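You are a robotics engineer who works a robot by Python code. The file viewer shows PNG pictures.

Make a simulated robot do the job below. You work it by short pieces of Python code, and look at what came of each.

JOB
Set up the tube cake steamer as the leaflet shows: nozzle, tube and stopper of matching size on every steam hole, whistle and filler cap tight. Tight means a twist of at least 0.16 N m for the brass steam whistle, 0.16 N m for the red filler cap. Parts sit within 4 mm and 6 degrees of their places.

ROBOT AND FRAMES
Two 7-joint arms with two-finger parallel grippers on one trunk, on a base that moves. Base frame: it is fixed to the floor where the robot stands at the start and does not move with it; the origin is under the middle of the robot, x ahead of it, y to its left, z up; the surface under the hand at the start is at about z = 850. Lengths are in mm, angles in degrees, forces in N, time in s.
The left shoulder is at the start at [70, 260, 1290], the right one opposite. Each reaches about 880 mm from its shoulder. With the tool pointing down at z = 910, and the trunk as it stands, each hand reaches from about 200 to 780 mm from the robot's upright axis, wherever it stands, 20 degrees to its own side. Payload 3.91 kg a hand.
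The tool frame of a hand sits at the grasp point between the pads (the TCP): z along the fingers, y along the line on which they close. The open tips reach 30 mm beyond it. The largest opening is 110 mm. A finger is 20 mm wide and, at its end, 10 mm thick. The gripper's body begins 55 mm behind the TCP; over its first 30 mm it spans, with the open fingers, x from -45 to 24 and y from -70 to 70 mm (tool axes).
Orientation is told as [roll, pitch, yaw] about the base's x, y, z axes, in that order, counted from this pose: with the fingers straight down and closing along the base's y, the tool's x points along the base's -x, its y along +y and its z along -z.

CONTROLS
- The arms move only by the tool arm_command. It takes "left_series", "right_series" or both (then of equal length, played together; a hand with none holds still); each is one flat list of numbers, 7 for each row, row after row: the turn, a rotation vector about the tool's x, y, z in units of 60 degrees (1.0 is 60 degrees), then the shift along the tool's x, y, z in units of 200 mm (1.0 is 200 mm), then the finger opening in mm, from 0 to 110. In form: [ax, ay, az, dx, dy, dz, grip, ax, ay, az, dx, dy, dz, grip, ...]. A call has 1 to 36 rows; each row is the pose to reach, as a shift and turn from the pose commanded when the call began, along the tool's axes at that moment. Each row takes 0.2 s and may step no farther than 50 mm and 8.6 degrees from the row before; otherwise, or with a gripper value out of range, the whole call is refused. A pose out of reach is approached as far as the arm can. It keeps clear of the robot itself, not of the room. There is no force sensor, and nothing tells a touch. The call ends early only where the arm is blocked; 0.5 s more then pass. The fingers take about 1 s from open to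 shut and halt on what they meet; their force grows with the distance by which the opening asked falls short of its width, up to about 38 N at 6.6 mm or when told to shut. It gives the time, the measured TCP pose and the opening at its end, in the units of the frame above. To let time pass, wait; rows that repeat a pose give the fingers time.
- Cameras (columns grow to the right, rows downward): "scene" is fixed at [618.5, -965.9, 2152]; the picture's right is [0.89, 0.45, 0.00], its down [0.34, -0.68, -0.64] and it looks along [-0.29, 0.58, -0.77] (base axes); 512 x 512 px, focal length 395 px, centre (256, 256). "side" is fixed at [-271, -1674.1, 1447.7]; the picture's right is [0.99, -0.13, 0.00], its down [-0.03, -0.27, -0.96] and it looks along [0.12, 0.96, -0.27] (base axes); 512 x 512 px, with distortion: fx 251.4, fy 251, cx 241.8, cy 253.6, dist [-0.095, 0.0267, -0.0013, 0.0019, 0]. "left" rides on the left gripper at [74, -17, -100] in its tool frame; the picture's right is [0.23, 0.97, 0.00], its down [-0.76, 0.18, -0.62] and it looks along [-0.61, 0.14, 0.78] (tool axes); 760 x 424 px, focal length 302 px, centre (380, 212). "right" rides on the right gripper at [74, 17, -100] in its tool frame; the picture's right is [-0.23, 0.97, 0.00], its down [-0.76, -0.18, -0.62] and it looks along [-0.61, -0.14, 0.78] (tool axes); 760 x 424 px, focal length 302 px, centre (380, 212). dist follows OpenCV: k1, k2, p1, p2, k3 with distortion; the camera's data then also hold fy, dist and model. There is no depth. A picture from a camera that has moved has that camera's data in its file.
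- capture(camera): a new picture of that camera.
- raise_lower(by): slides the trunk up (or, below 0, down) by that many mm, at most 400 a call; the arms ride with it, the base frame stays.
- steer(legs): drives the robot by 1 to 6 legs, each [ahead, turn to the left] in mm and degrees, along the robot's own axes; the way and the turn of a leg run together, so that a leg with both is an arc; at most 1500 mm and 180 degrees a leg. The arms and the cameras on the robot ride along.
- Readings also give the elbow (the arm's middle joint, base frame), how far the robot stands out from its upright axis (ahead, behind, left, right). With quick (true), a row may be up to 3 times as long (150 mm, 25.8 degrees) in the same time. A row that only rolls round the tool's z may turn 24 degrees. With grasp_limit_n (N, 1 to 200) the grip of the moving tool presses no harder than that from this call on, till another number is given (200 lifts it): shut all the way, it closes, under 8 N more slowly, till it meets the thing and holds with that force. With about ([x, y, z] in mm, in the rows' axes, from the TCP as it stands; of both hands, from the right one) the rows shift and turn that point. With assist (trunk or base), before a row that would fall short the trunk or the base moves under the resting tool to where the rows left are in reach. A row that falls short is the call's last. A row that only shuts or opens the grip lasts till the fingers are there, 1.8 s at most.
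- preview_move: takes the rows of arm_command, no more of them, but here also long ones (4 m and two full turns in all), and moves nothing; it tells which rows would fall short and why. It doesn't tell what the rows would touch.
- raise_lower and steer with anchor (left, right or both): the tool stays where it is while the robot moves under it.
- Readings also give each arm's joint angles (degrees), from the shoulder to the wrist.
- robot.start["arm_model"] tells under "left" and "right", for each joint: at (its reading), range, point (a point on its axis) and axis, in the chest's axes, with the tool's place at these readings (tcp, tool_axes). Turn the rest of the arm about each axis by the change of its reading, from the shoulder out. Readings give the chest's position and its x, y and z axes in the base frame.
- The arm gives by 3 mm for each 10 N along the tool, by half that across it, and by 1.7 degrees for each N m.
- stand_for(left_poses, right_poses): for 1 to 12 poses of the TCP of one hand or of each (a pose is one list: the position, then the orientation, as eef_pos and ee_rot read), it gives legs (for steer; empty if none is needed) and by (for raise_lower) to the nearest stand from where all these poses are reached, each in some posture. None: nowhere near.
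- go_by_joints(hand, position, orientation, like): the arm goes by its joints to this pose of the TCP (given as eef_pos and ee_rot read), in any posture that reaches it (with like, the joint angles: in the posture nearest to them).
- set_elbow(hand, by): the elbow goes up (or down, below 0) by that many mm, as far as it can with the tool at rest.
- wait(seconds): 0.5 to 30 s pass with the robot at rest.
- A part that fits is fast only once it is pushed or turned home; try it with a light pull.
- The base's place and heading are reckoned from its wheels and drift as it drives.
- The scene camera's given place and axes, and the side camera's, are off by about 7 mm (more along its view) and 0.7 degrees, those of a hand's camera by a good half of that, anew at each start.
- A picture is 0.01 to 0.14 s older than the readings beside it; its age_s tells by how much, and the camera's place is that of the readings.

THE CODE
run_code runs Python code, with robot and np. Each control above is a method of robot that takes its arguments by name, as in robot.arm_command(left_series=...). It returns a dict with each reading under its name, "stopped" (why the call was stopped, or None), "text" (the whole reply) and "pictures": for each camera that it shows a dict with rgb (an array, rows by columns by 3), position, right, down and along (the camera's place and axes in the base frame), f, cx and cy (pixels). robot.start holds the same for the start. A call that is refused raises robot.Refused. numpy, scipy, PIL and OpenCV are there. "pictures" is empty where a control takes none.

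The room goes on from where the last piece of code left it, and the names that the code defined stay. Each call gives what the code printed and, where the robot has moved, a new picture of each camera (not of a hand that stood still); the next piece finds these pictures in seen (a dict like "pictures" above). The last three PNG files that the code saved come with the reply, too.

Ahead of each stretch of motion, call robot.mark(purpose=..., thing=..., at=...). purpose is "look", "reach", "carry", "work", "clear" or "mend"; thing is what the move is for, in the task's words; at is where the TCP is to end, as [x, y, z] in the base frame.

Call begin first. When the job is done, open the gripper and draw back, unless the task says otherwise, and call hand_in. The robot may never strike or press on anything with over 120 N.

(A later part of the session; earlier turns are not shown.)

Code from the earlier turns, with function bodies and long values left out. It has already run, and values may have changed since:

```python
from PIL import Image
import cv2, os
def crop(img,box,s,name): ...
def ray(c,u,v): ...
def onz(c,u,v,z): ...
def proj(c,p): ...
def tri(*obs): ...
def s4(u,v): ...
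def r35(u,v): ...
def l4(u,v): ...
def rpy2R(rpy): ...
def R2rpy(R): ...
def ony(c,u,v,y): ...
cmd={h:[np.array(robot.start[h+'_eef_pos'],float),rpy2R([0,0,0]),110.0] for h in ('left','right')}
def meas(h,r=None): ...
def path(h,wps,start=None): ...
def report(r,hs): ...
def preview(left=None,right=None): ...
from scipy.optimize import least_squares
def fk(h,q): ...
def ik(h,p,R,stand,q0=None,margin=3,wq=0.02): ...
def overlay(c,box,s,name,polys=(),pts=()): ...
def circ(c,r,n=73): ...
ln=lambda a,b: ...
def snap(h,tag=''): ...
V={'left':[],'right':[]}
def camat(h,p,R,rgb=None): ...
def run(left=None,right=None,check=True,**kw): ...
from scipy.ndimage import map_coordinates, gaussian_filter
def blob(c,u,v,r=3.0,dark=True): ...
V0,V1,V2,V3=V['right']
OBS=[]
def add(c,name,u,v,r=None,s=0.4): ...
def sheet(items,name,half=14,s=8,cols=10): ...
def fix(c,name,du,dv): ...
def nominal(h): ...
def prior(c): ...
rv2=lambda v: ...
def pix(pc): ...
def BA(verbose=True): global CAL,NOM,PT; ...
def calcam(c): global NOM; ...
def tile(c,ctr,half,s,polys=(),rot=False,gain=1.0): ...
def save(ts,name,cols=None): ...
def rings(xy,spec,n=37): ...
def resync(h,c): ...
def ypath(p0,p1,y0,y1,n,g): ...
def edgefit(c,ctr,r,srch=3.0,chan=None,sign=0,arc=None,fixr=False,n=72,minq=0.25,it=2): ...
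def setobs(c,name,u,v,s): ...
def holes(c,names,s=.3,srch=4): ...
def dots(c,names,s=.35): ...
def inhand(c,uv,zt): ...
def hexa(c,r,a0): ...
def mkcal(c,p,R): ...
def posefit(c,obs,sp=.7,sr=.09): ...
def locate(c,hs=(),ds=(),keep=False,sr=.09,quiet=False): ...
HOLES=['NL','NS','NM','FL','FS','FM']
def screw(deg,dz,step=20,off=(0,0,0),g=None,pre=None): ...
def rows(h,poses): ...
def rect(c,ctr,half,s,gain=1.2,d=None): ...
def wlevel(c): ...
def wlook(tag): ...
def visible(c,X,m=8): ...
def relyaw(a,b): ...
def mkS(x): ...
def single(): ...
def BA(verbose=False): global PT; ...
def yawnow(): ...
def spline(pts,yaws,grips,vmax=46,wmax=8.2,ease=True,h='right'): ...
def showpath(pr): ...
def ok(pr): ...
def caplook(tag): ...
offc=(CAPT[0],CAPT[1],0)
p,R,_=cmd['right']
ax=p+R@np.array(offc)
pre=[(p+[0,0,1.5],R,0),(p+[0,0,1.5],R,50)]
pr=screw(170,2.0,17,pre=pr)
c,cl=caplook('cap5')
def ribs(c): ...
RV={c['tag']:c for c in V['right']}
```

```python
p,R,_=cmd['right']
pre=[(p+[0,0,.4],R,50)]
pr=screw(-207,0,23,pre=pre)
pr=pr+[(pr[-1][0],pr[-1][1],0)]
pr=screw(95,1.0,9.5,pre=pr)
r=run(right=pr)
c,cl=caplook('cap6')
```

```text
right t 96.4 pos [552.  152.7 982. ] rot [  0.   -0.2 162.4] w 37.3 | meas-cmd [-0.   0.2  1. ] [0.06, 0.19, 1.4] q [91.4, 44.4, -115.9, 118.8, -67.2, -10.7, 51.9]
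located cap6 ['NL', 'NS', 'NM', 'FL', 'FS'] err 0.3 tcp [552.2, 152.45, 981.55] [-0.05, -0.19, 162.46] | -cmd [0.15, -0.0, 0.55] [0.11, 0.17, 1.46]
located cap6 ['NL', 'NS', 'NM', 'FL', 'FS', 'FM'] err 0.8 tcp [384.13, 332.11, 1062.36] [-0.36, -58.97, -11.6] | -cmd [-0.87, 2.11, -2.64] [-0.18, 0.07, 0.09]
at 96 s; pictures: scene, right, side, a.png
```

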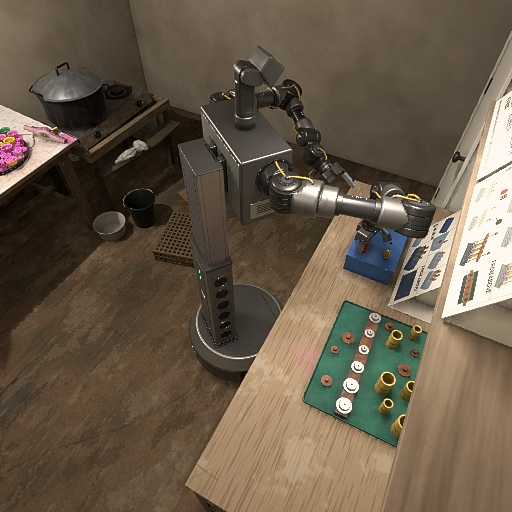

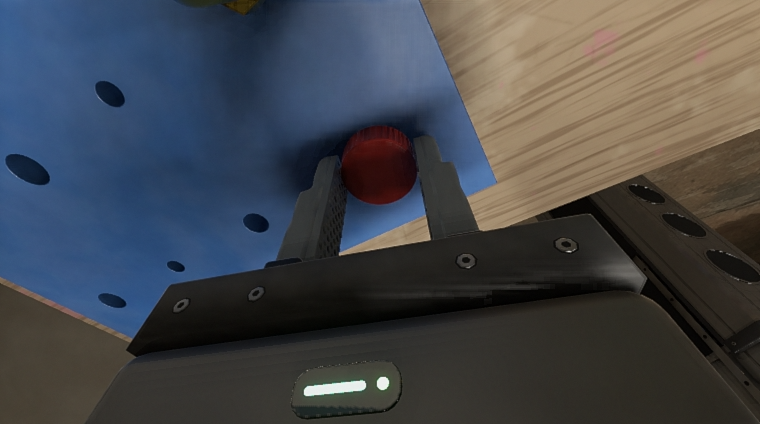

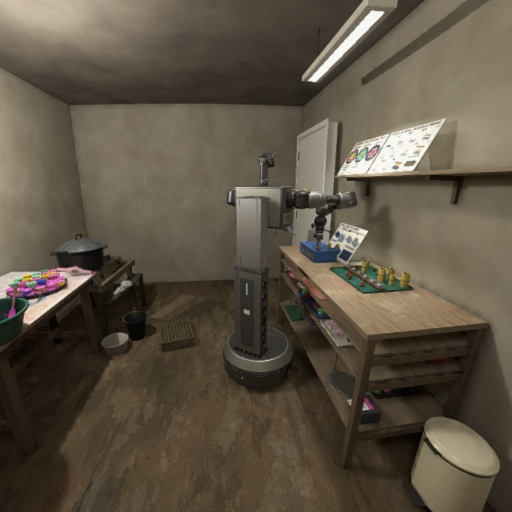

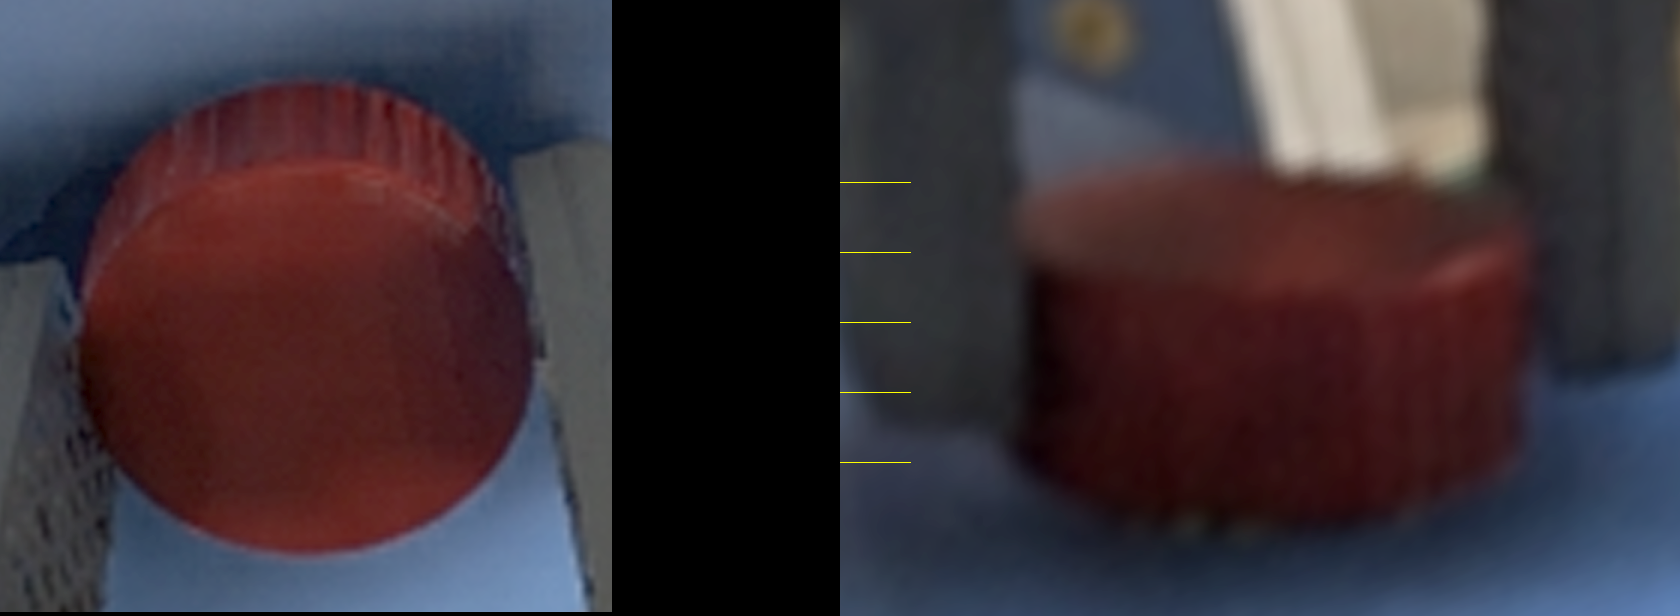

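```python
locate(c,HOLES,keep=True,sr=.5,quiet=True); OBS[:]=[o for o in OBS if o[0] is not c]
RV={c['tag']:c for c in V['right']}
def zfit(c,xy,z0,r0,srch=3,**kw):
    """circle about a known vertical axis: radius and height from one view"""
    ct,r,e,fr=edgefit(c,[xy[0],xy[1],z0],r0,srch,**kw); o=calcam(c)['position']
    d=ct[:2]-o[:2]; k=((np.array(xy[:2])-o[:2])@d)/(d@d); return round(r*k,2),round(o[2]+(z0-o[2])*k,2),round(e,2),round(fr,2)
ts=[]
for c,n,rb,rf in [(RV['grip_cap'],'N2',17.5,26),(RV['pre_cap'],'N2',17.5,26),(RV['screw11'],'N6',13.5,22),(V2,'N3',13.5,22),(V2,'N4',9.5,18),(RV['screw11'],'N5',9.5,18)]:
    X=PT[n]; print(n,zfit(c,X,890,rb,3,sign=-1),zfit(c,X,878,rf,4,sign=-1))
    d=np.linalg.norm(X-calcam(c)['position']); h=int(42*302/d)
    ts.append(tile(c,X-[0,0,12],h,300/h,rings(X,[(rb,890),(rb,878),(rf,878),(rf,873)])))
save(ts,'a.png',3)
```

```text
N2 (np.float64(16.34), np.float64(889.89), 0.1, 0.97) (np.float64(25.02), np.float64(878.85), 0.09, 0.78)
N2 (np.float64(16.35), np.float64(889.89), 0.13, 0.82) (np.float64(25.04), np.float64(878.88), 0.11, 1.0)
N6 (np.float64(12.39), np.float64(889.77), 0.08, 1.0) (np.float64(21.15), np.float64(878.8), 0.1, 0.79)
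N3 (np.float64(12.31), np.float64(888.67), 0.1, 0.86) (np.float64(21.24), np.float64(878.41), 0.1, 1.0)
N4 (np.float64(8.64), np.float64(890.17), 0.29, 0.71) (np.float64(17.15), np.float64(878.67), 0.08, 1.0)
N5 (np.float64(8.43), np.float64(889.8), 0.07, 1.0) (np.float64(17.02), np.float64(878.79), 0.1, 0.81)
at 96 s; pictures: a.png
```

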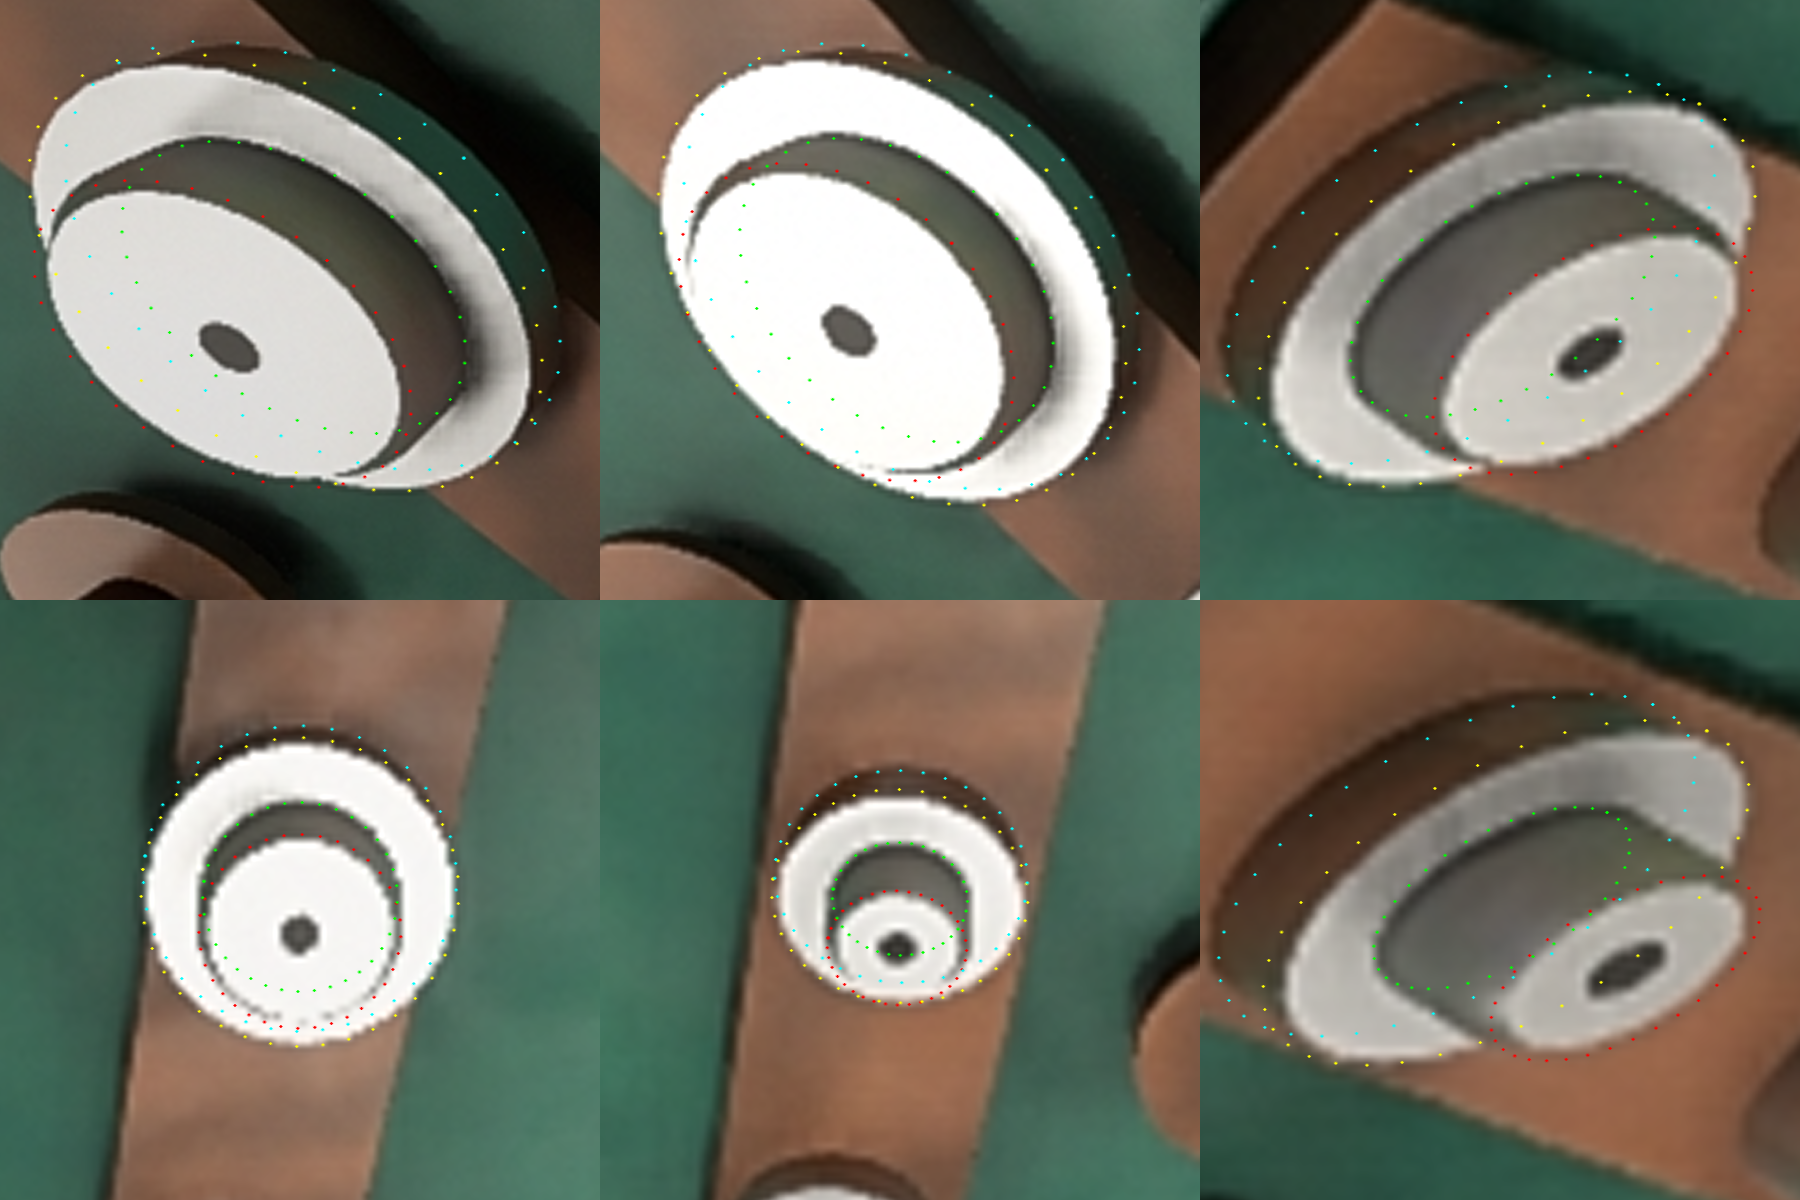

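```python
cmd['right'][1]=rv2([-0.06,0.03,0.1])@cmd['right'][1]
cmd['right'][0]=cmd['right'][0]+[-0.3,0.3,0]
OFF={'tray':np.zeros(3),'steamer':np.zeros(3)}
NZ=dict(S=(8.4,9.9,17.05),M=(12.35,13.9,21.1),L=(16.35,17.9,25.05))
NSIZE=dict(N1='L',N2='L',N3='M',N4='S',N5='S',N6='M')
YAW=190.
def yawnow(): return R2rpy(cmd['right'][1])[2]%360
def ramp(p_end,steps,g,yaw=YAW):
    R=rpy2R([0,0,yaw]); return [(np.array(p_end,float)+[0,0,s],R,g) for s in steps]
def flow(pts,g,yaws=None,vmax=46):
    y0=yawnow(); n=len(pts)
    if yaws is None: yaws=[y0,y0]+[YAW]*(n-1) if n>1 else [y0,YAW]
    return spline(pts,yaws,g if np.ndim(g) else [g]*n,vmax=vmax)
def noz_inhand(c,sz,ztop):
    """nozzle in the hand, from the dot, the boss's top and the flange; ztop = its top's tool depth"""
    p,R=calcam(c)['tcp']; X=p+R@np.array([0,0,ztop]); uv=proj(calcam(c),X)
    w=blob(c,*uv,9); w=blob(c,*w,7); T=onz(calcam(c),*w,X[2])
    f,rf,e,fr=edgefit(c,T-[0,0,11.2],NZ[sz][2],3.5,sign=-1,fixr=True,it=3)
    a,b=R.T@(T-p),R.T@(f-p); print('in hand: dot',np.round(a,2).tolist(),'flange',np.round(b,2).tolist(),round(e,2),round(fr,2))
    return a,b
n='N6'; X=PT[n]; g=np.array([X[0],X[1],910.5])-OFF['tray']
p,R,_=cmd['right']
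robot.mark(purpose='clear',thing='red filler cap',at=[p[0],p[1],1010])
r=run(right=[(p,R,50)])
pr=flow([[p[0],p[1],1014],[600,50,1010],[g[0],g[1],965],g+[0,0,14]],[50,40,40,40])+ramp(g,[6,1.5,0],40)+ramp(g,[0],0)
robot.mark(purpose='reach',thing='medium nozzle',at=g.tolist())
r=run(right=pr,grasp_limit_n=25)
c=snap('right','grip_N6'); p,R=locate(c,[],['N5','N4','P3','P2'])
ZT=p[2]-890; a,b=noz_inhand(c,'M',ZT)
save([tile(c,X,75,6,rings(p+R@a,[(12.35,890)])+rings(p+R@b,[(21.1,878.8)]))],'a.png')
```

```text
right t 97.4 pos [551.6 152.4 981.6] rot [ -0.1  -0.2 161.2] w 50.2 | meas-cmd [-0.1 -0.3  0.6] [0.22, 0.13, 0.1] q [91.3, 44.4, -115.9, 118.9, -67.2, -10.8, 53.1]
right t 101.5 pos [691.4 -81.9 912.3] rot [   0.1    0.  -170.1] w 27.1 | meas-cmd [0.7 0.7 1.8] [-0.1, -0.02, -0.1] q [81.2, 79.8, -121.4, 103.9, -51.2, -10.5, -26.7]
located grip_N6 ['N5', 'N4'] err 0.7 tcp [691.56, -82.32, 911.43] [0.07, -0.0, -170.1] | -cmd [0.82, 0.26, 0.93] [-0.07, -0.01, -0.1]
in hand: dot [-1.37, -0.0, 21.43] flange [-1.52, -0.07, 32.63] 0.12 0.58
at 102 s; pictures: scene, right, side, a.png
```

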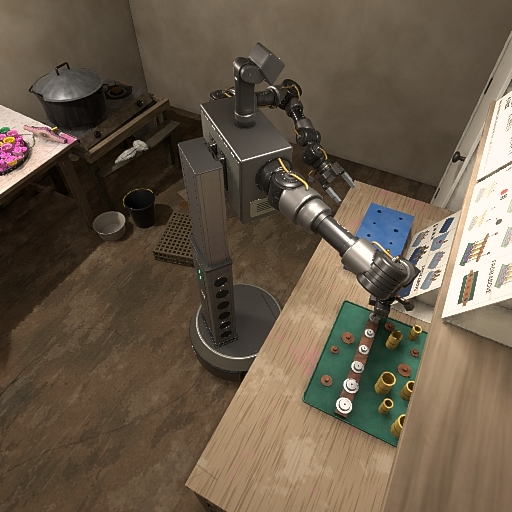

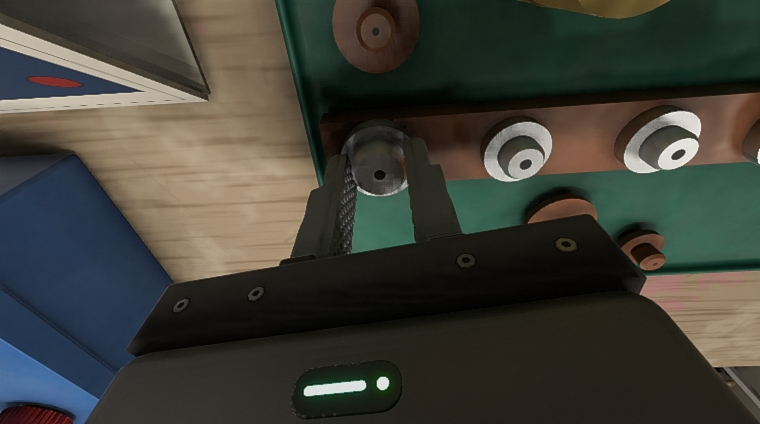

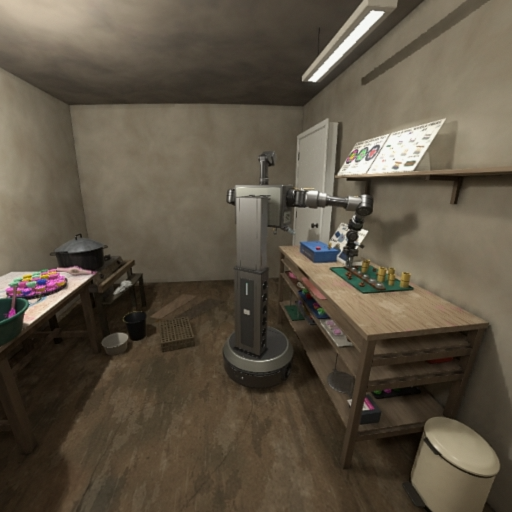

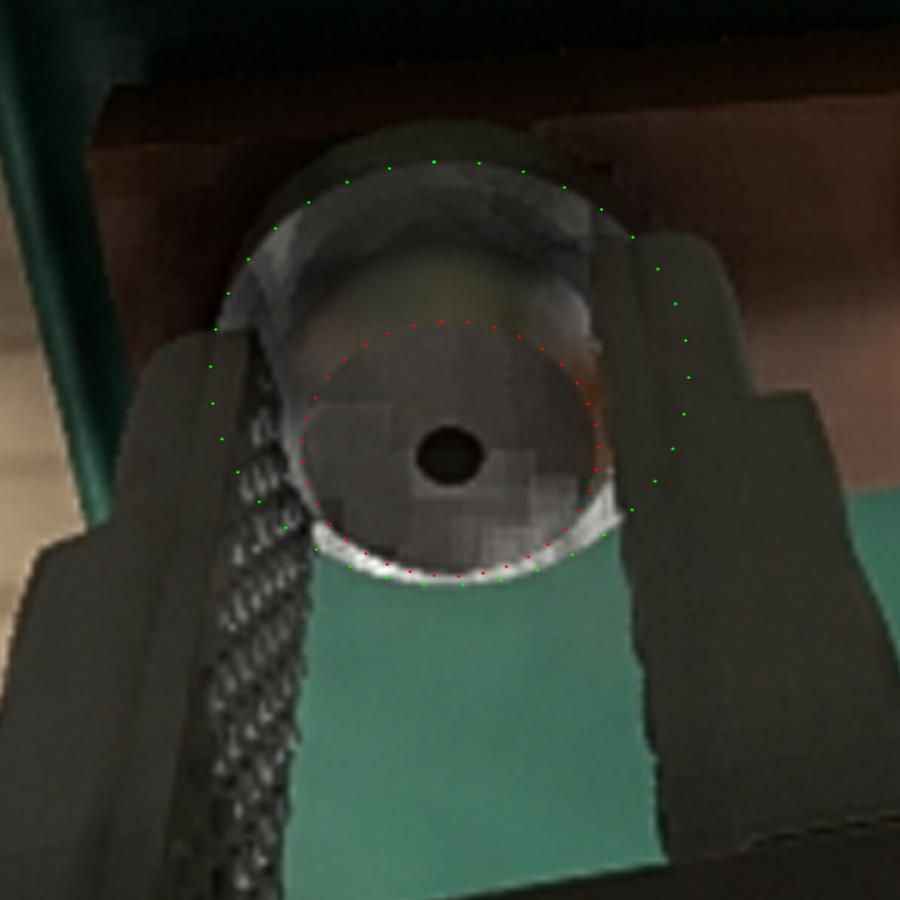

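```python
OFF['tray']=np.array([0.8,0.3,0.9])
def carry_noz(hole,a,via,zh=1010):
    p,R,_=cmd['right']; H=PT[hole]
    t=np.array([H[0],H[1],zh])-rpy2R([0,0,YAW])@np.array([a[0],a[1],0])-OFF['steamer']
    up=ramp(p,[4,12,26],0)
    keep=cmd['right']; cmd['right']=list(up[-1])
    try: pr=up+flow([[p[0],p[1],975]]+via+[t+[0,0,8]],0)+ramp(t,[2.5,0],0)
    finally: cmd['right']=keep
    return pr,t
pr,t=carry_noz('NM',a,[[640,10,1012],[590,140,1028]])
robot.mark(purpose='carry',thing='medium nozzle',at=[t[0],t[1],983])
r=run(right=pr)
c=snap('right','hover_NM'); cl=snap('left','hover_NM'); p,R=locate(c,HOLES,keep=True); locate(cl,HOLES)
a,b=noz_inhand(c,'M',ZT); T=p+R@a; print('axis - hole',(p+R@b-PT['NM'])[:2])
H=PT['NM']
def side(cl,H,zc,half=(36,38),s=11,zs=()):
    im=rect(cl,[H[0],H[1],zc],half,s,1.3).copy()
    for z in range(int(zc-half[1])//10*10+10,int(zc+half[1]),10): y=int((zc+half[1]-z)*s); cv2.line(im,(0,y),(40,y),(255,255,0),1); cv2.putText(im,str(z),(42,y+4),0,.45,(255,255,0),1)
    for z in zs: y=int(round((zc+half[1]-z)*s)); [cv2.circle(im,(x,y),1,(255,0,0),-1) for x in range(80,im.shape[1],14)]
    x=int(half[0]*s); [cv2.circle(im,(x,y),1,(0,255,0),-1) for y in range(0,im.shape[0],14)]
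    return im
save([tile(c,T,70,6,rings(T,[(12.35,T[2])])+rings(p+R@b,[(21.1,T[2]-11.2)])+rings(H,[(8,H[2])]),gain=1.3),side(cl,H,970)],'a.png')
```

```text
right t 105.1 pos [ 552.8  244.9 1011.7] rot [  -0.3    0.2 -170. ] w 27.1 | meas-cmd [-0.4  0.4  1.7] [0.33, -0.14, 0.0] q [87.6, 34.2, -104.4, 103.5, -75.0, -5.7, 21.1]
located hover_NM ['NL', 'NS'] err 0.3 tcp [552.61, 243.97, 1010.57] [-0.27, 0.18, -170.03] | -cmd [-0.59, -0.56, 0.57] [0.3, -0.13, -0.03]
located hover_NM ['NL', 'NS', 'NM', 'FL', 'FM'] err 1.0 tcp [383.78, 332.42, 1062.56] [-0.34, -58.97, -11.63] | -cmd [-1.22, 2.42, -2.44] [-0.17, 0.06, 0.08]
in hand: dot [-1.43, 0.01, 21.42] flange [-1.45, -0.03, 32.62] 0.11 0.31
axis - hole [-0.6 -0.4]
at 105 s; pictures: scene, right, side, a.png
```

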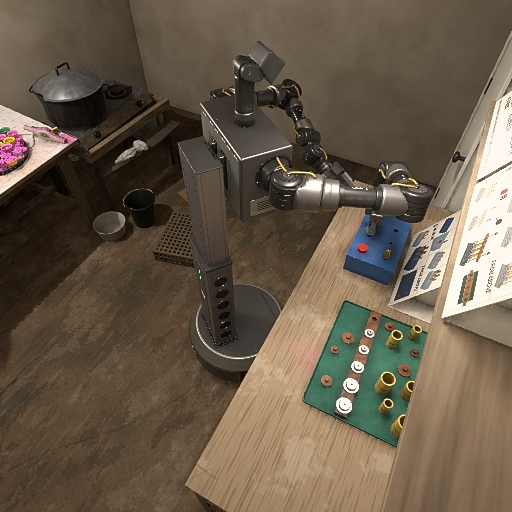

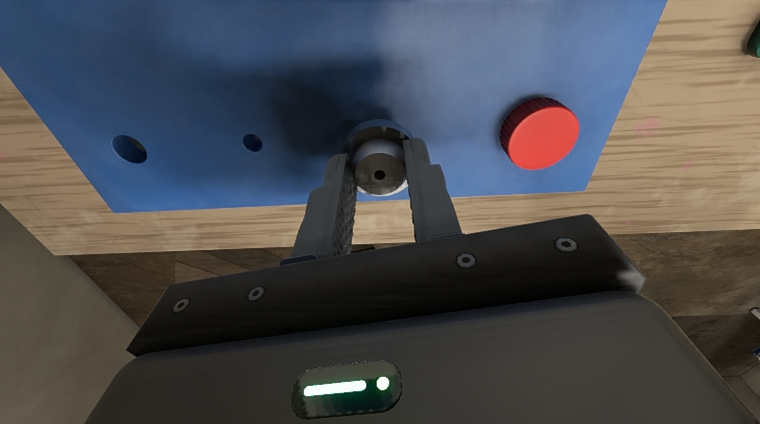

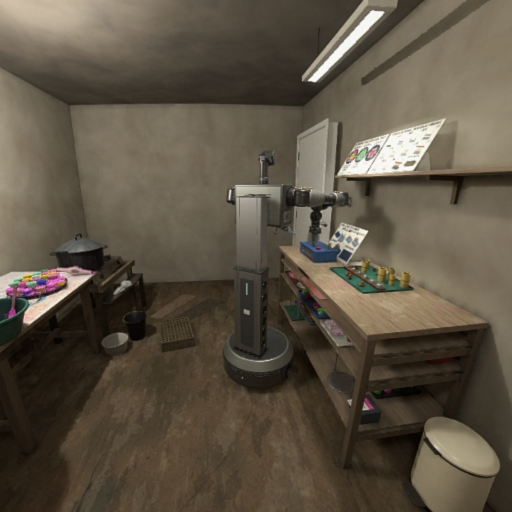

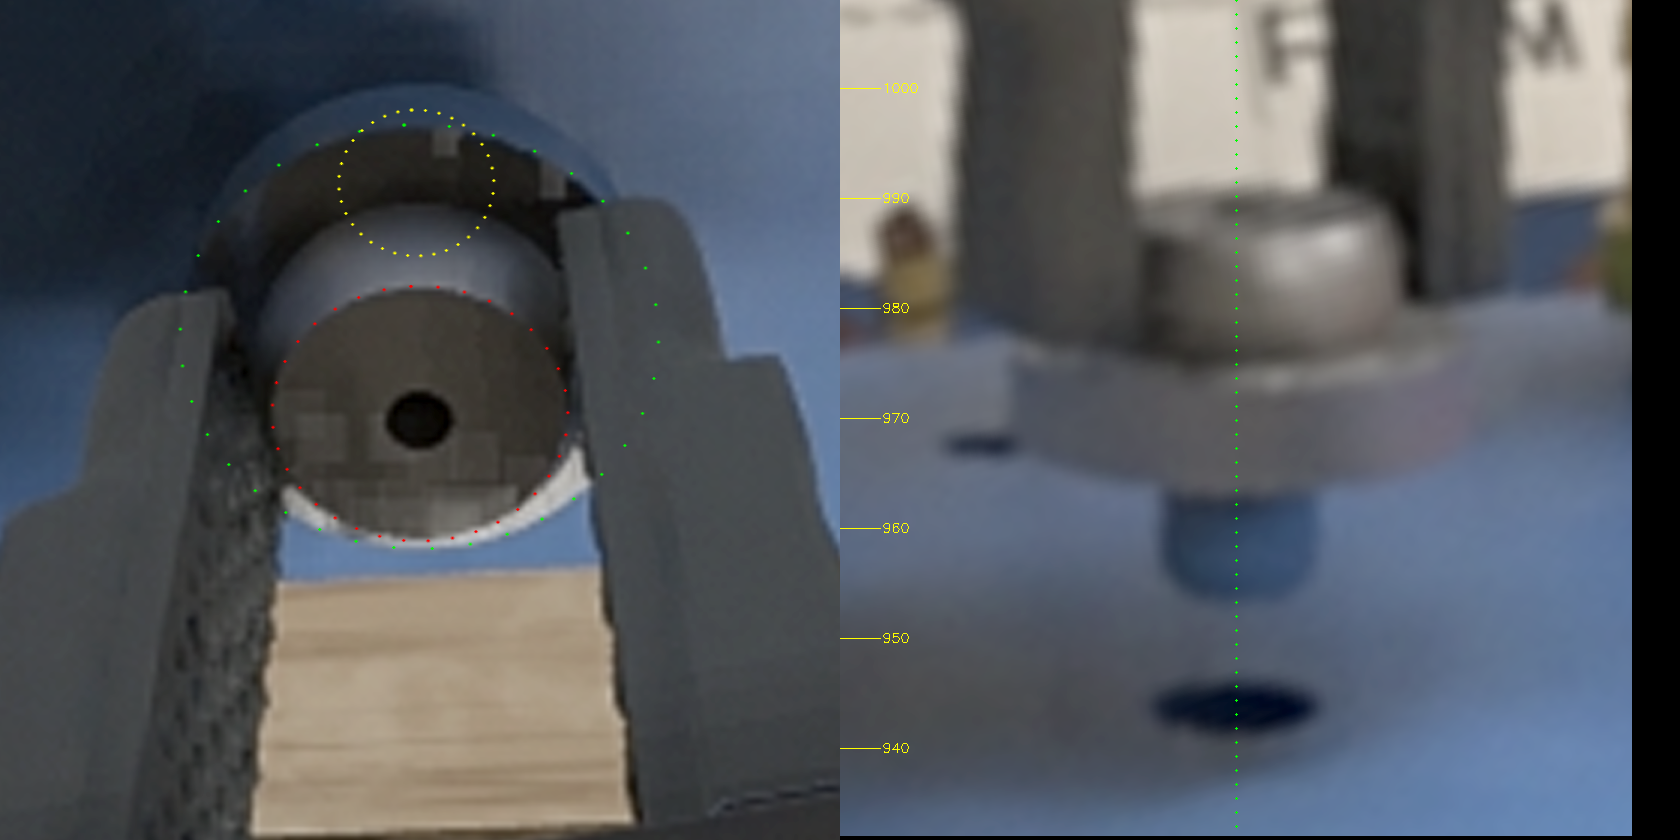

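```python
def insert(dxy,z_entry,z_end,g=0,fast=6,slow=3.5):
    p,R,_=cmd['right']; q=p+[dxy[0],dxy[1],0]
    return path('right',[([q[0],q[1],z_entry],None,g,fast),([q[0],q[1],z_end],None,g,slow)])
d=-(p+R@b-H)[:2]*0.9
pr=insert(d,1001,980.5,fast=4.5,slow=3.5)
r=run(right=pr)
c=snap('right','in_NM'); cl=snap('left','in_NM'); p,R=locate(c,['NL','NS']); locate(cl,['NL','NS','FL','FM'])
a2,b2=noz_inhand(c,'M',ZT); T=p+R@a2; print('top',T)
save([tile(c,T,70,6,gain=1.3),side(cl,H,960,(36,28),14)],'a.png')
```

```text
right t 107.2 pos [553.3 246.3 985. ] rot [  -0.3    0.2 -170. ] w 27.1 | meas-cmd [-0.5  1.4  4.5] [0.33, -0.14, 0.0] q [86.8, 33.1, -109.1, 100.8, -69.7, -6.7, 19.3]
located in_NM ['NL', 'NS'] err 0.3 tcp [553.51, 245.14, 984.81] [-0.32, 0.14, -170.02] | -cmd [-0.24, 0.27, 4.31] [0.33, -0.08, -0.02]
located in_NM ['NL', 'NS', 'FL', 'FM'] err 0.6 tcp [382.34, 332.01, 1063.13] [-0.34, -58.95, -11.65] | -cmd [-2.66, 2.01, -1.87] [-0.16, 0.09, 0.06]
in hand: dot [-1.45, -0.02, 21.42] flange [-1.52, -0.03, 32.62] 0.1 0.49
top [552.1 245.  963.4]
at 107 s; pictures: scene, right, side
```

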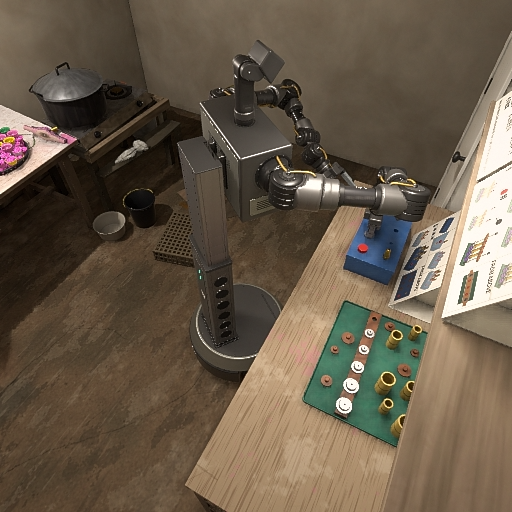

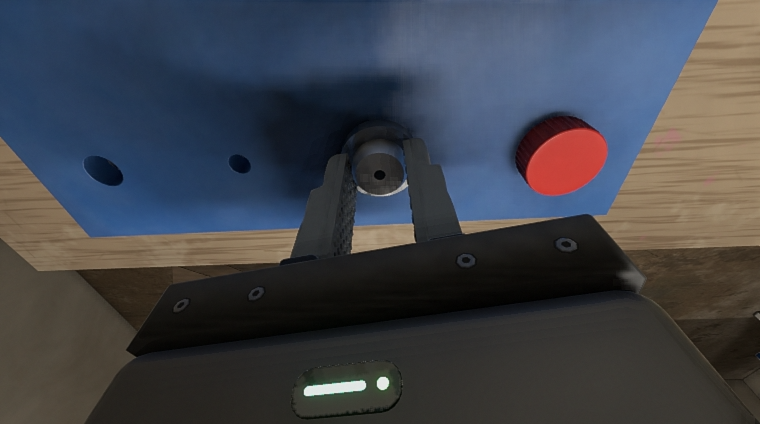

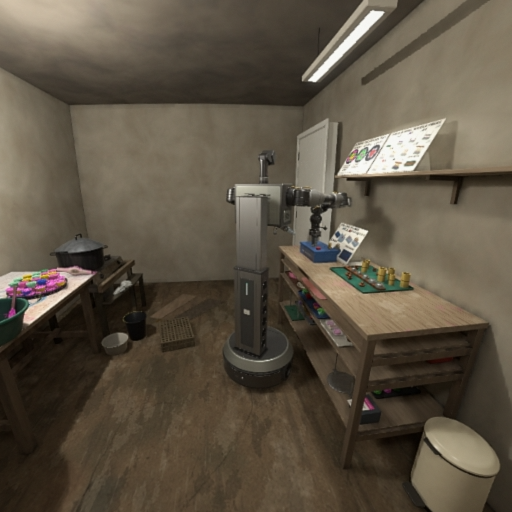

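```python
save([tile(c,T,70,6,gain=1.3),side(cl,H,960,(36,28),14)],'s1.png')
```

```text
at 107 s; pictures: none, as the robot has not moved
```

```python
print(os.getcwd(), [(f,os.path.getsize(f)) for f in os.listdir('.') if f.endswith('.png')][-8:], len(os.listdir('.')))
print(Image.open('s1.png').size)
```

```text
/workdir/runs/start0 [('a.png', 788104), ('c.png', 678512), ('s1.png', 788104), ('b.png', 302253)] 11
(2016, 840)
at 107 s; pictures: none, as the robot has not moved
```

View /workdir/runs/start0/s1.png

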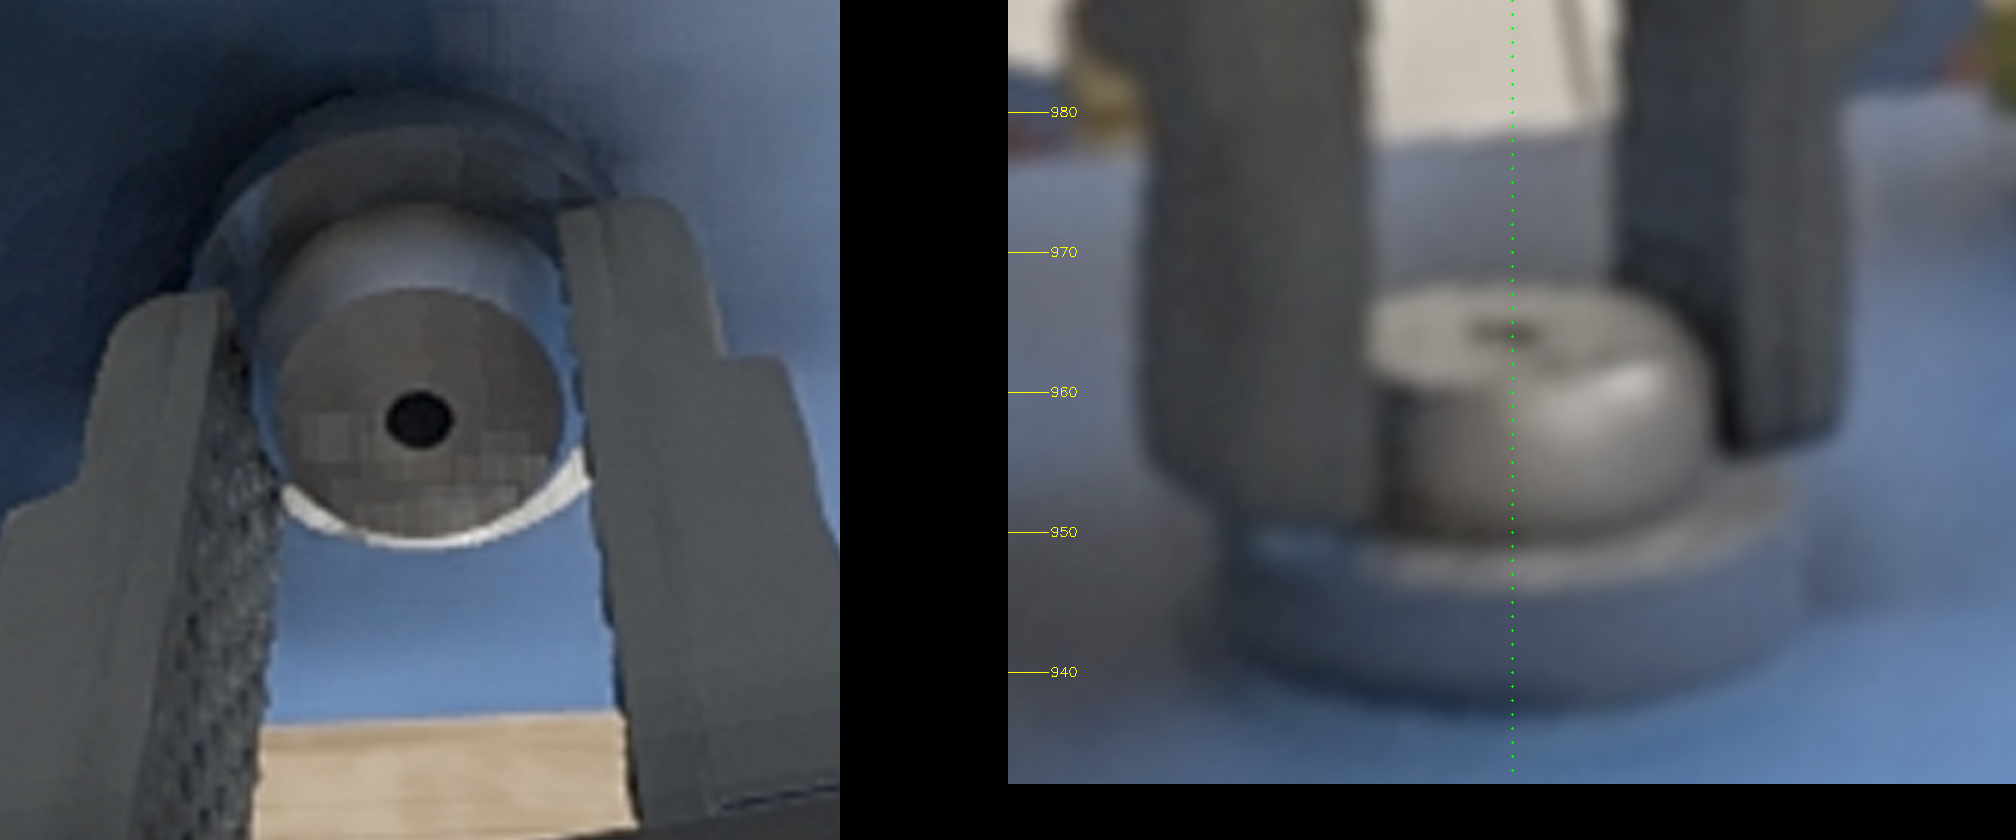

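```python
_save=save
def save(ts,name,cols=None):
    if cols is None:
        H_=max(t.shape[0] for t in ts); im=np.hstack([np.pad(t,((0,H_-t.shape[0]),(0,0),(0,0))) for t in ts]); im=Image.fromarray(im)
        if im.width>1900: im=im.resize((1900,int(im.height*1900/im.width)))
        im.save(name)
    else: _save(ts,name,cols)
def dz(c0,c1,pts=None):
    """camera shift between two near views, from dense alignment of the steamer's top plane"""
    cc=calcam(c0); g0=cv2.cvtColor(c0['rgb'],cv2.COLOR_RGB2GRAY); g1=cv2.cvtColor(c1['rgb'],cv2.COLOR_RGB2GRAY)
    X=np.array(pts); uv=proj(cc,X).astype(np.float32)-.5
    w,st,_=cv2.calcOpticalFlowPyrLK(g0,g1,uv.reshape(-1,1,2),None,winSize=(31,31),maxLevel=2,criteria=(3,50,.001)); w=w.reshape(-1,2)+.5
    p,R=cc['tcp']
    s=least_squares(lambda x:np.r_[((proj(mkcal(c0,p+x[:3],rv2(x[3:])@R),X)-w)/.15).ravel(),x[3:]/.15],np.zeros(6),loss='soft_l1')
    return np.round(s.x,2).tolist(),round(float(np.abs(s.fun[:-3]).max()*.15),2)
Vin=c; Lin=cl
p=cmd['right'][0]
robot.mark(purpose='work',thing='medium nozzle',at=(p-[0,0,4]).tolist())
r=run(right=path('right',[(p-[0,0,4],None,0,2)]))
c=snap('right','press_NM'); cl=snap('left','press_NM'); p,R=locate(c,['NL','NS']); locate(cl,['NL','NS','FL','FM'])
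pts=[PT['NL'],PT['NS'],PT['cNL'],[502,103,943.6],[552,152.4,961.7]]
print(dz(Vin,c,pts))
a2,b2=noz_inhand(c,'M',ZT); T=p+R@a2; print('top',T)
save([side(Lin,H,955,(30,22),14),side(cl,H,955,(30,22),14)],'a.png')
```

```text
right t 107.8 pos [553.3 246.3 984.9] rot [  -0.3    0.3 -170. ] w 27.1 | meas-cmd [-0.5  1.4  8.4] [0.35, -0.24, 0.0] q [86.7, 33.0, -109.1, 100.5, -69.7, -6.6, 19.2]
located press_NM ['NL', 'NS'] err 0.3 tcp [553.5, 245.17, 984.7] [-0.33, 0.2, -170.01] | -cmd [-0.25, 0.3, 8.2] [0.36, -0.14, -0.01]
located press_NM ['NL', 'NS', 'FL', 'FM'] err 0.4 tcp [382.24, 331.38, 1063.22] [-0.18, -59.08, -11.73] | -cmd [-2.76, 1.38, -1.78] [-0.11, -0.06, 0.11]
([-0.21, 0.31, -0.35, 0.0, -0.04, 0.0], 20.64)
in hand: dot [-1.45, -0.06, 21.42] flange [-1.57, -0.07, 32.62] 0.12 0.47
top [552.1 245.1 963.3]
at 108 s; pictures: scene, side, a.png
```

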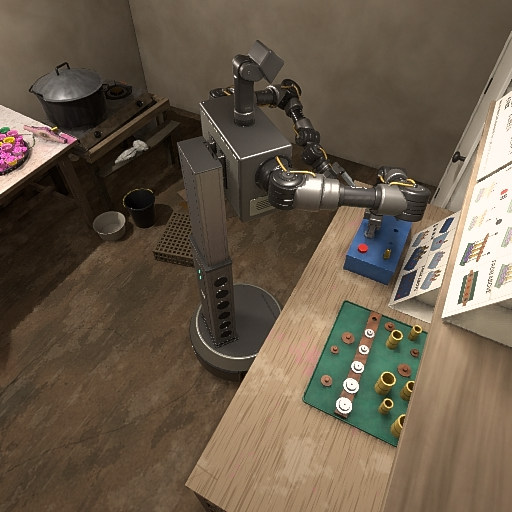

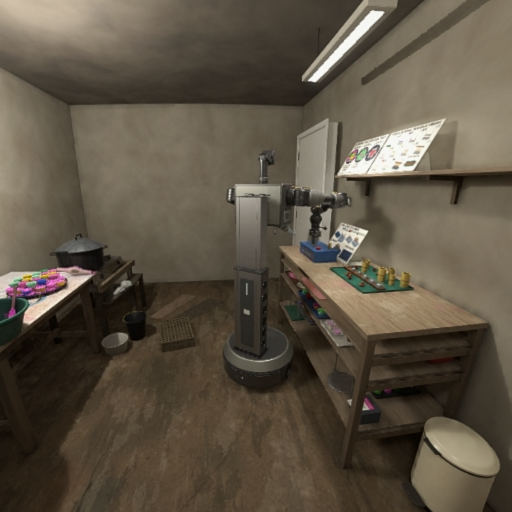

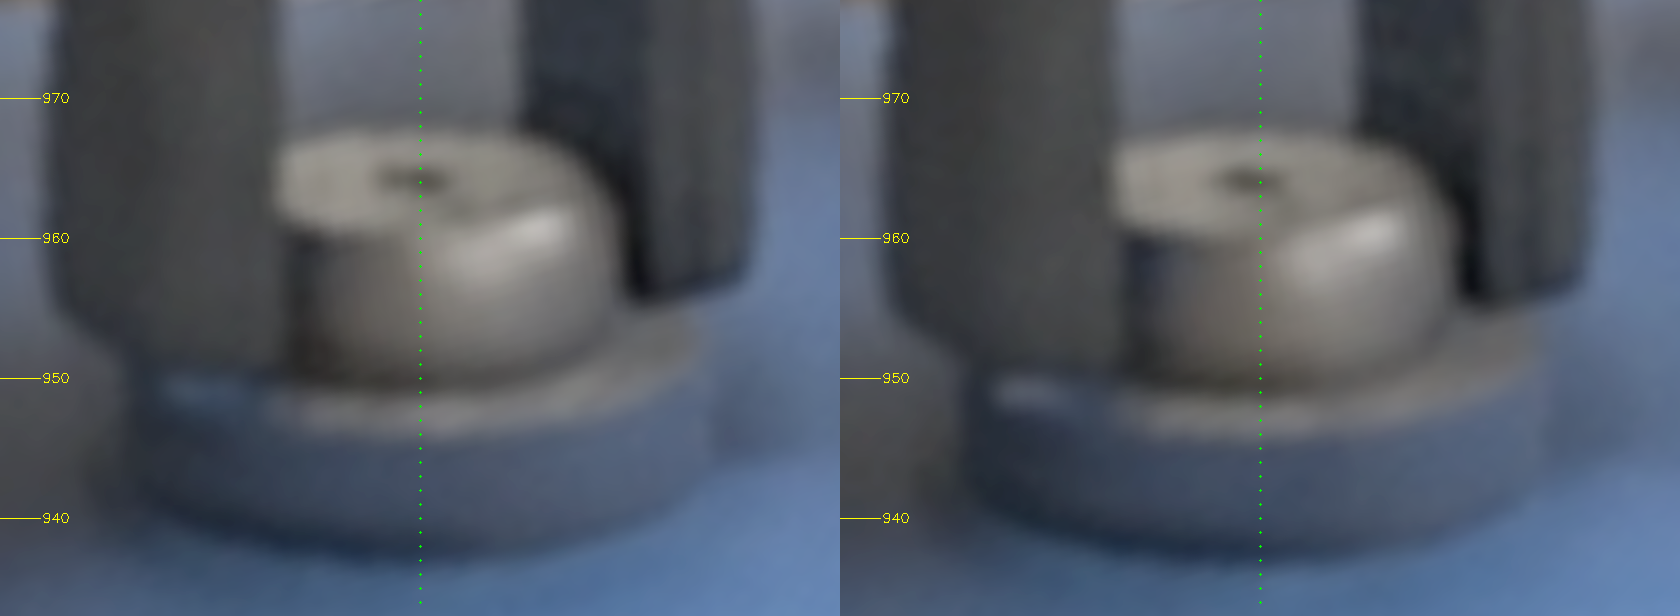

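```python
p=cmd['right'][0]
r=run(right=path('right',[([p[0],p[1],984],None,0,8),([p[0],p[1],986.3],None,0,3)]))
c=snap('right','pull_NM'); cl=snap('left','pull_NM'); p,R=locate(c,['NL','NS']); locate(cl,['NL','NS','FL','FM'])
a2,b2=noz_inhand(c,'M',ZT); T=p+R@a2; print('top',T)
save([side(Lin,H,955,(30,22),14),side(cl,H,955,(30,22),14)],'a.png')
```

```text
right t 108.6 pos [553.  245.7 988.6] rot [  -0.3    0.2 -170.1] w 27.1 | meas-cmd [-0.8  0.8  2.3] [0.33, -0.15, -0.1] q [87.0, 33.1, -108.7, 101.2, -70.2, -6.6, 19.8]
located pull_NM ['NL', 'NS'] err 0.3 tcp [553.56, 244.96, 987.71] [-0.32, 0.17, -170.07] | -cmd [-0.19, 0.1, 1.41] [0.34, -0.12, -0.07]
located pull_NM ['NL', 'NS', 'FL', 'FM'] err 0.7 tcp [382.91, 331.95, 1063.41] [-0.41, -59.0, -11.54] | -cmd [-2.09, 1.95, -1.59] [-0.21, 0.04, 0.11]
in hand: dot [-1.47, -0.07, 21.42] flange [-1.58, -0.07, 32.62] 0.13 0.43
top [552.1 244.9 966.3]
at 109 s; pictures: scene, right, side, a.png
```

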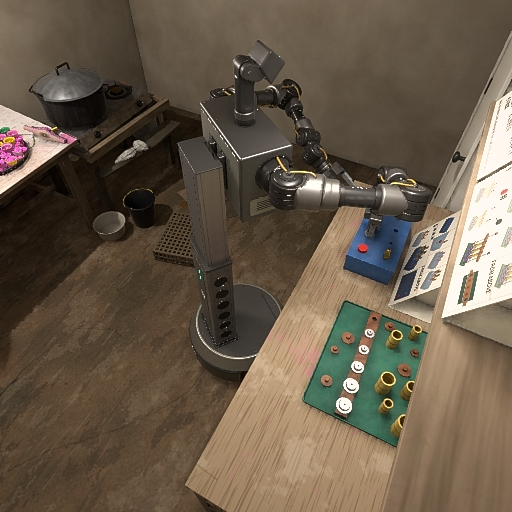

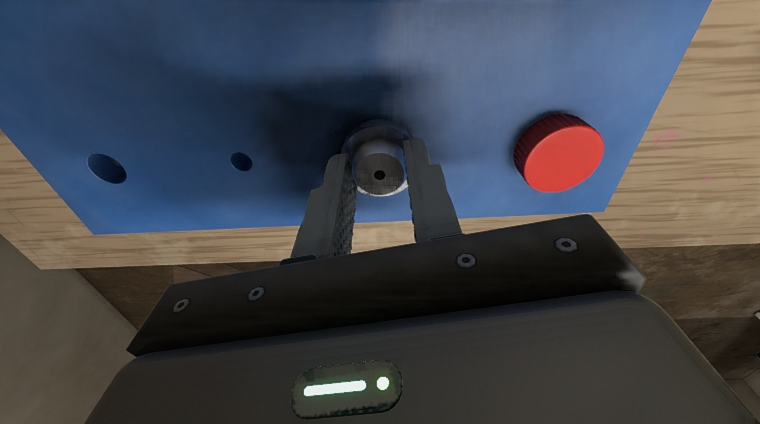

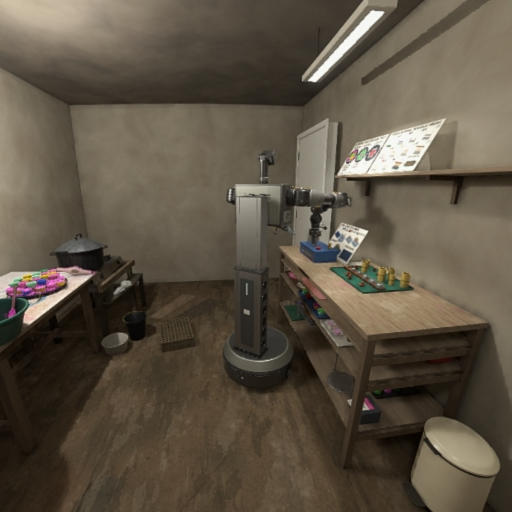

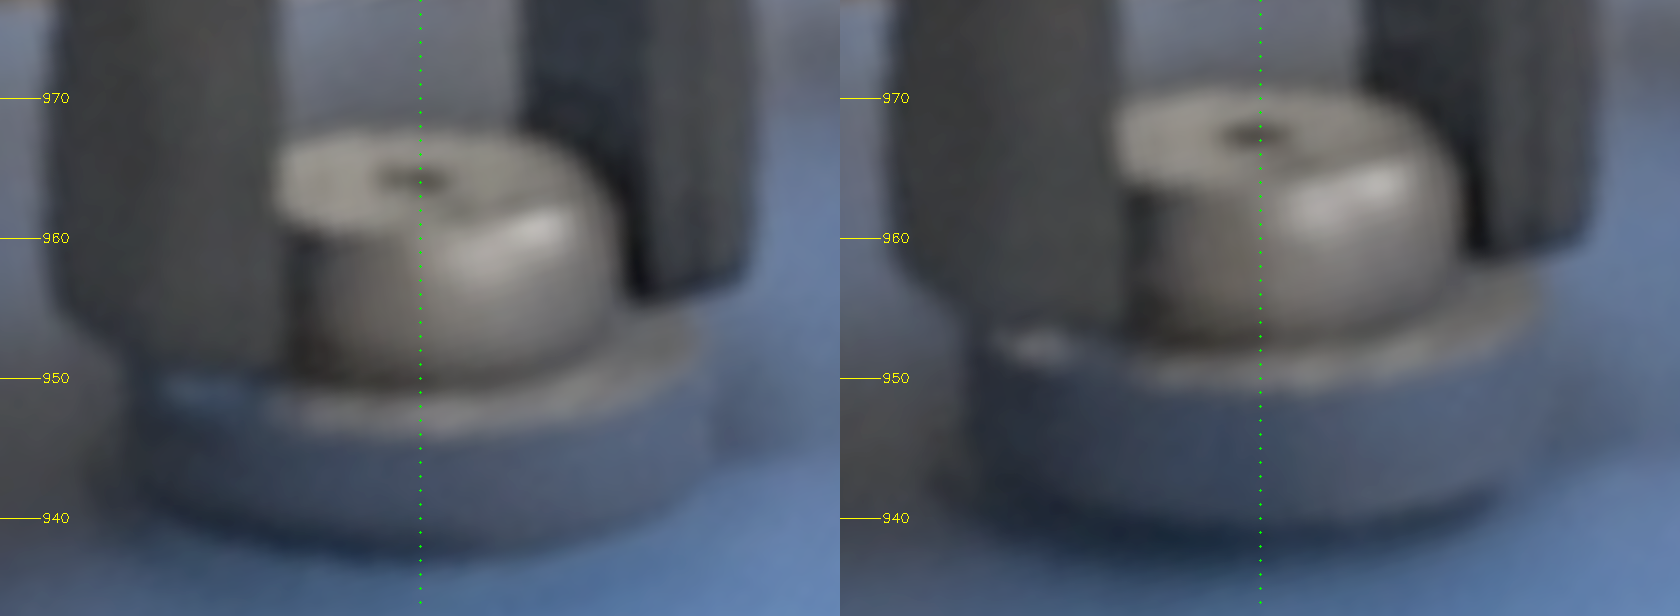

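```python
OFF['steamer']=np.array([-0.3,0.0,0.8])
FREE=['NL','NS','FL','FS','FM']; RACK=['N1','N2','N3','N4','N5']; STOP=['P1','P2','P3','P4','P5','P6']; SEATED={}
def chain(*parts):
    """join pieces of path; a piece may be a function that plans from the end of the one before"""
    keep=cmd['right']; out=[]
    try:
        for q in parts:
            out+= q() if callable(q) else q; cmd['right']=list(out[-1])
    finally: cmd['right']=keep
    return out
def clear(thing,gopen,lift,zneutral,pre=None):
    p,R,g=cmd['right']; q=np.array([p[0],p[1],zneutral])
    pr=(pre or [])+[(q,R,g),(q,R,gopen)]+[(q+[0,0,s],R,gopen) for s in lift]
    robot.mark(purpose='clear',thing=thing,at=pr[-1][0].tolist()); return run(right=pr)
NAME={'S':'small','M':'medium','L':'large'}
def back_way(p,g,zc=1012):
    return [[590,p[1]-25 if p[0]>600 else 170,max(p[2],1020)],[590,120,1020],[(590+g[0])/2,-30,zc]]
def pick_noz(n):
    global ZT,a
    sz=NSIZE[n]; X=PT[n]; g=np.array([X[0],X[1],910.6])-OFF['tray']; op=round(2*NZ[sz][1]+13); p=cmd['right'][0]
    via=[[590,min(p[1]-20,215),1022],[595,110,1018],[640,-20,1005]]+([[g[0]-8,g[1]+45,975]] if g[1]<-130 else [])
    pr=chain(lambda:flow(via+[[g[0],g[1],948],g+[0,0,14]],op),ramp(g,[6,1.5,0],op),ramp(g,[0],0))
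    robot.mark(purpose='reach',thing=NAME[sz]+' nozzle',at=g.tolist())
    run(right=pr,grasp_limit_n=25); RACK.remove(n)
    c=snap('right','grip_'+n); p,R=locate(c,[],RACK+STOP)
    OFF['tray']=.5*OFF['tray']+.5*(p-cmd['right'][0])
    ZT=p[2]-890; a,b=noz_inhand(c,sz,ZT); return c,a
p,R,_=cmd['right']
clear('medium nozzle',40,[8,20,30],983.5,pre=[(np.array([p[0],p[1],982.5]),R,0)])
c=snap('right','left_NM'); p,R=locate(c,FREE); w=blob(c,*proj(c['cal'],[H[0],H[1],963.4]),8); PT['N_NM']=onz(c['cal'],*w,963.4); print('seated',PT['N_NM']-H); SEATED['NM']='N_NM'
t0=tile(c,PT['N_NM'],60,6,gain=1.3)
c,a=pick_noz('N5')
save([t0,tile(c,(379,165),60,6,gain=1.3)],'a.png')
```

```text
right t 110.5 pos [ 553.8  243.8 1015.4] rot [  -0.3   -0.1 -170. ] w 40.1 | meas-cmd [ 0.  -1.1  1.9] [0.28, 0.15, -0.0] q [89.6, 34.0, -107.2, 103.7, -72.7, -4.5, 21.4]
located left_NM ['NL', 'NS'] err 0.3 tcp [553.51, 244.26, 1014.35] [-0.38, -0.07, -169.99] | -cmd [-0.24, -0.61, 0.85] [0.37, 0.13, 0.01]
seated [ 0.3  0.8 19.8]
right t 114.8 pos [ 692.5 -154.   909.2] rot [  -0.1    0.  -169.9] w 19.2 | meas-cmd [ 1.7  0.8 -0.5] [0.1, 0.02, 0.1] q [72.5, 88.3, -116.5, 102.5, -46.7, -9.1, -37.0]
located grip_N5 ['N3', 'N4', 'P1', 'P4'] err 0.3 tcp [692.51, -153.63, 909.62] [-0.19, -0.02, -170.05] | -cmd [1.75, 1.16, -0.08] [0.18, 0.05, -0.05]
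in hand: dot [-1.12, -0.07, 19.62] flange [-1.2, -0.11, 30.82] 0.09 0.47
at 115 s; pictures: scene, right, side, a.png
```

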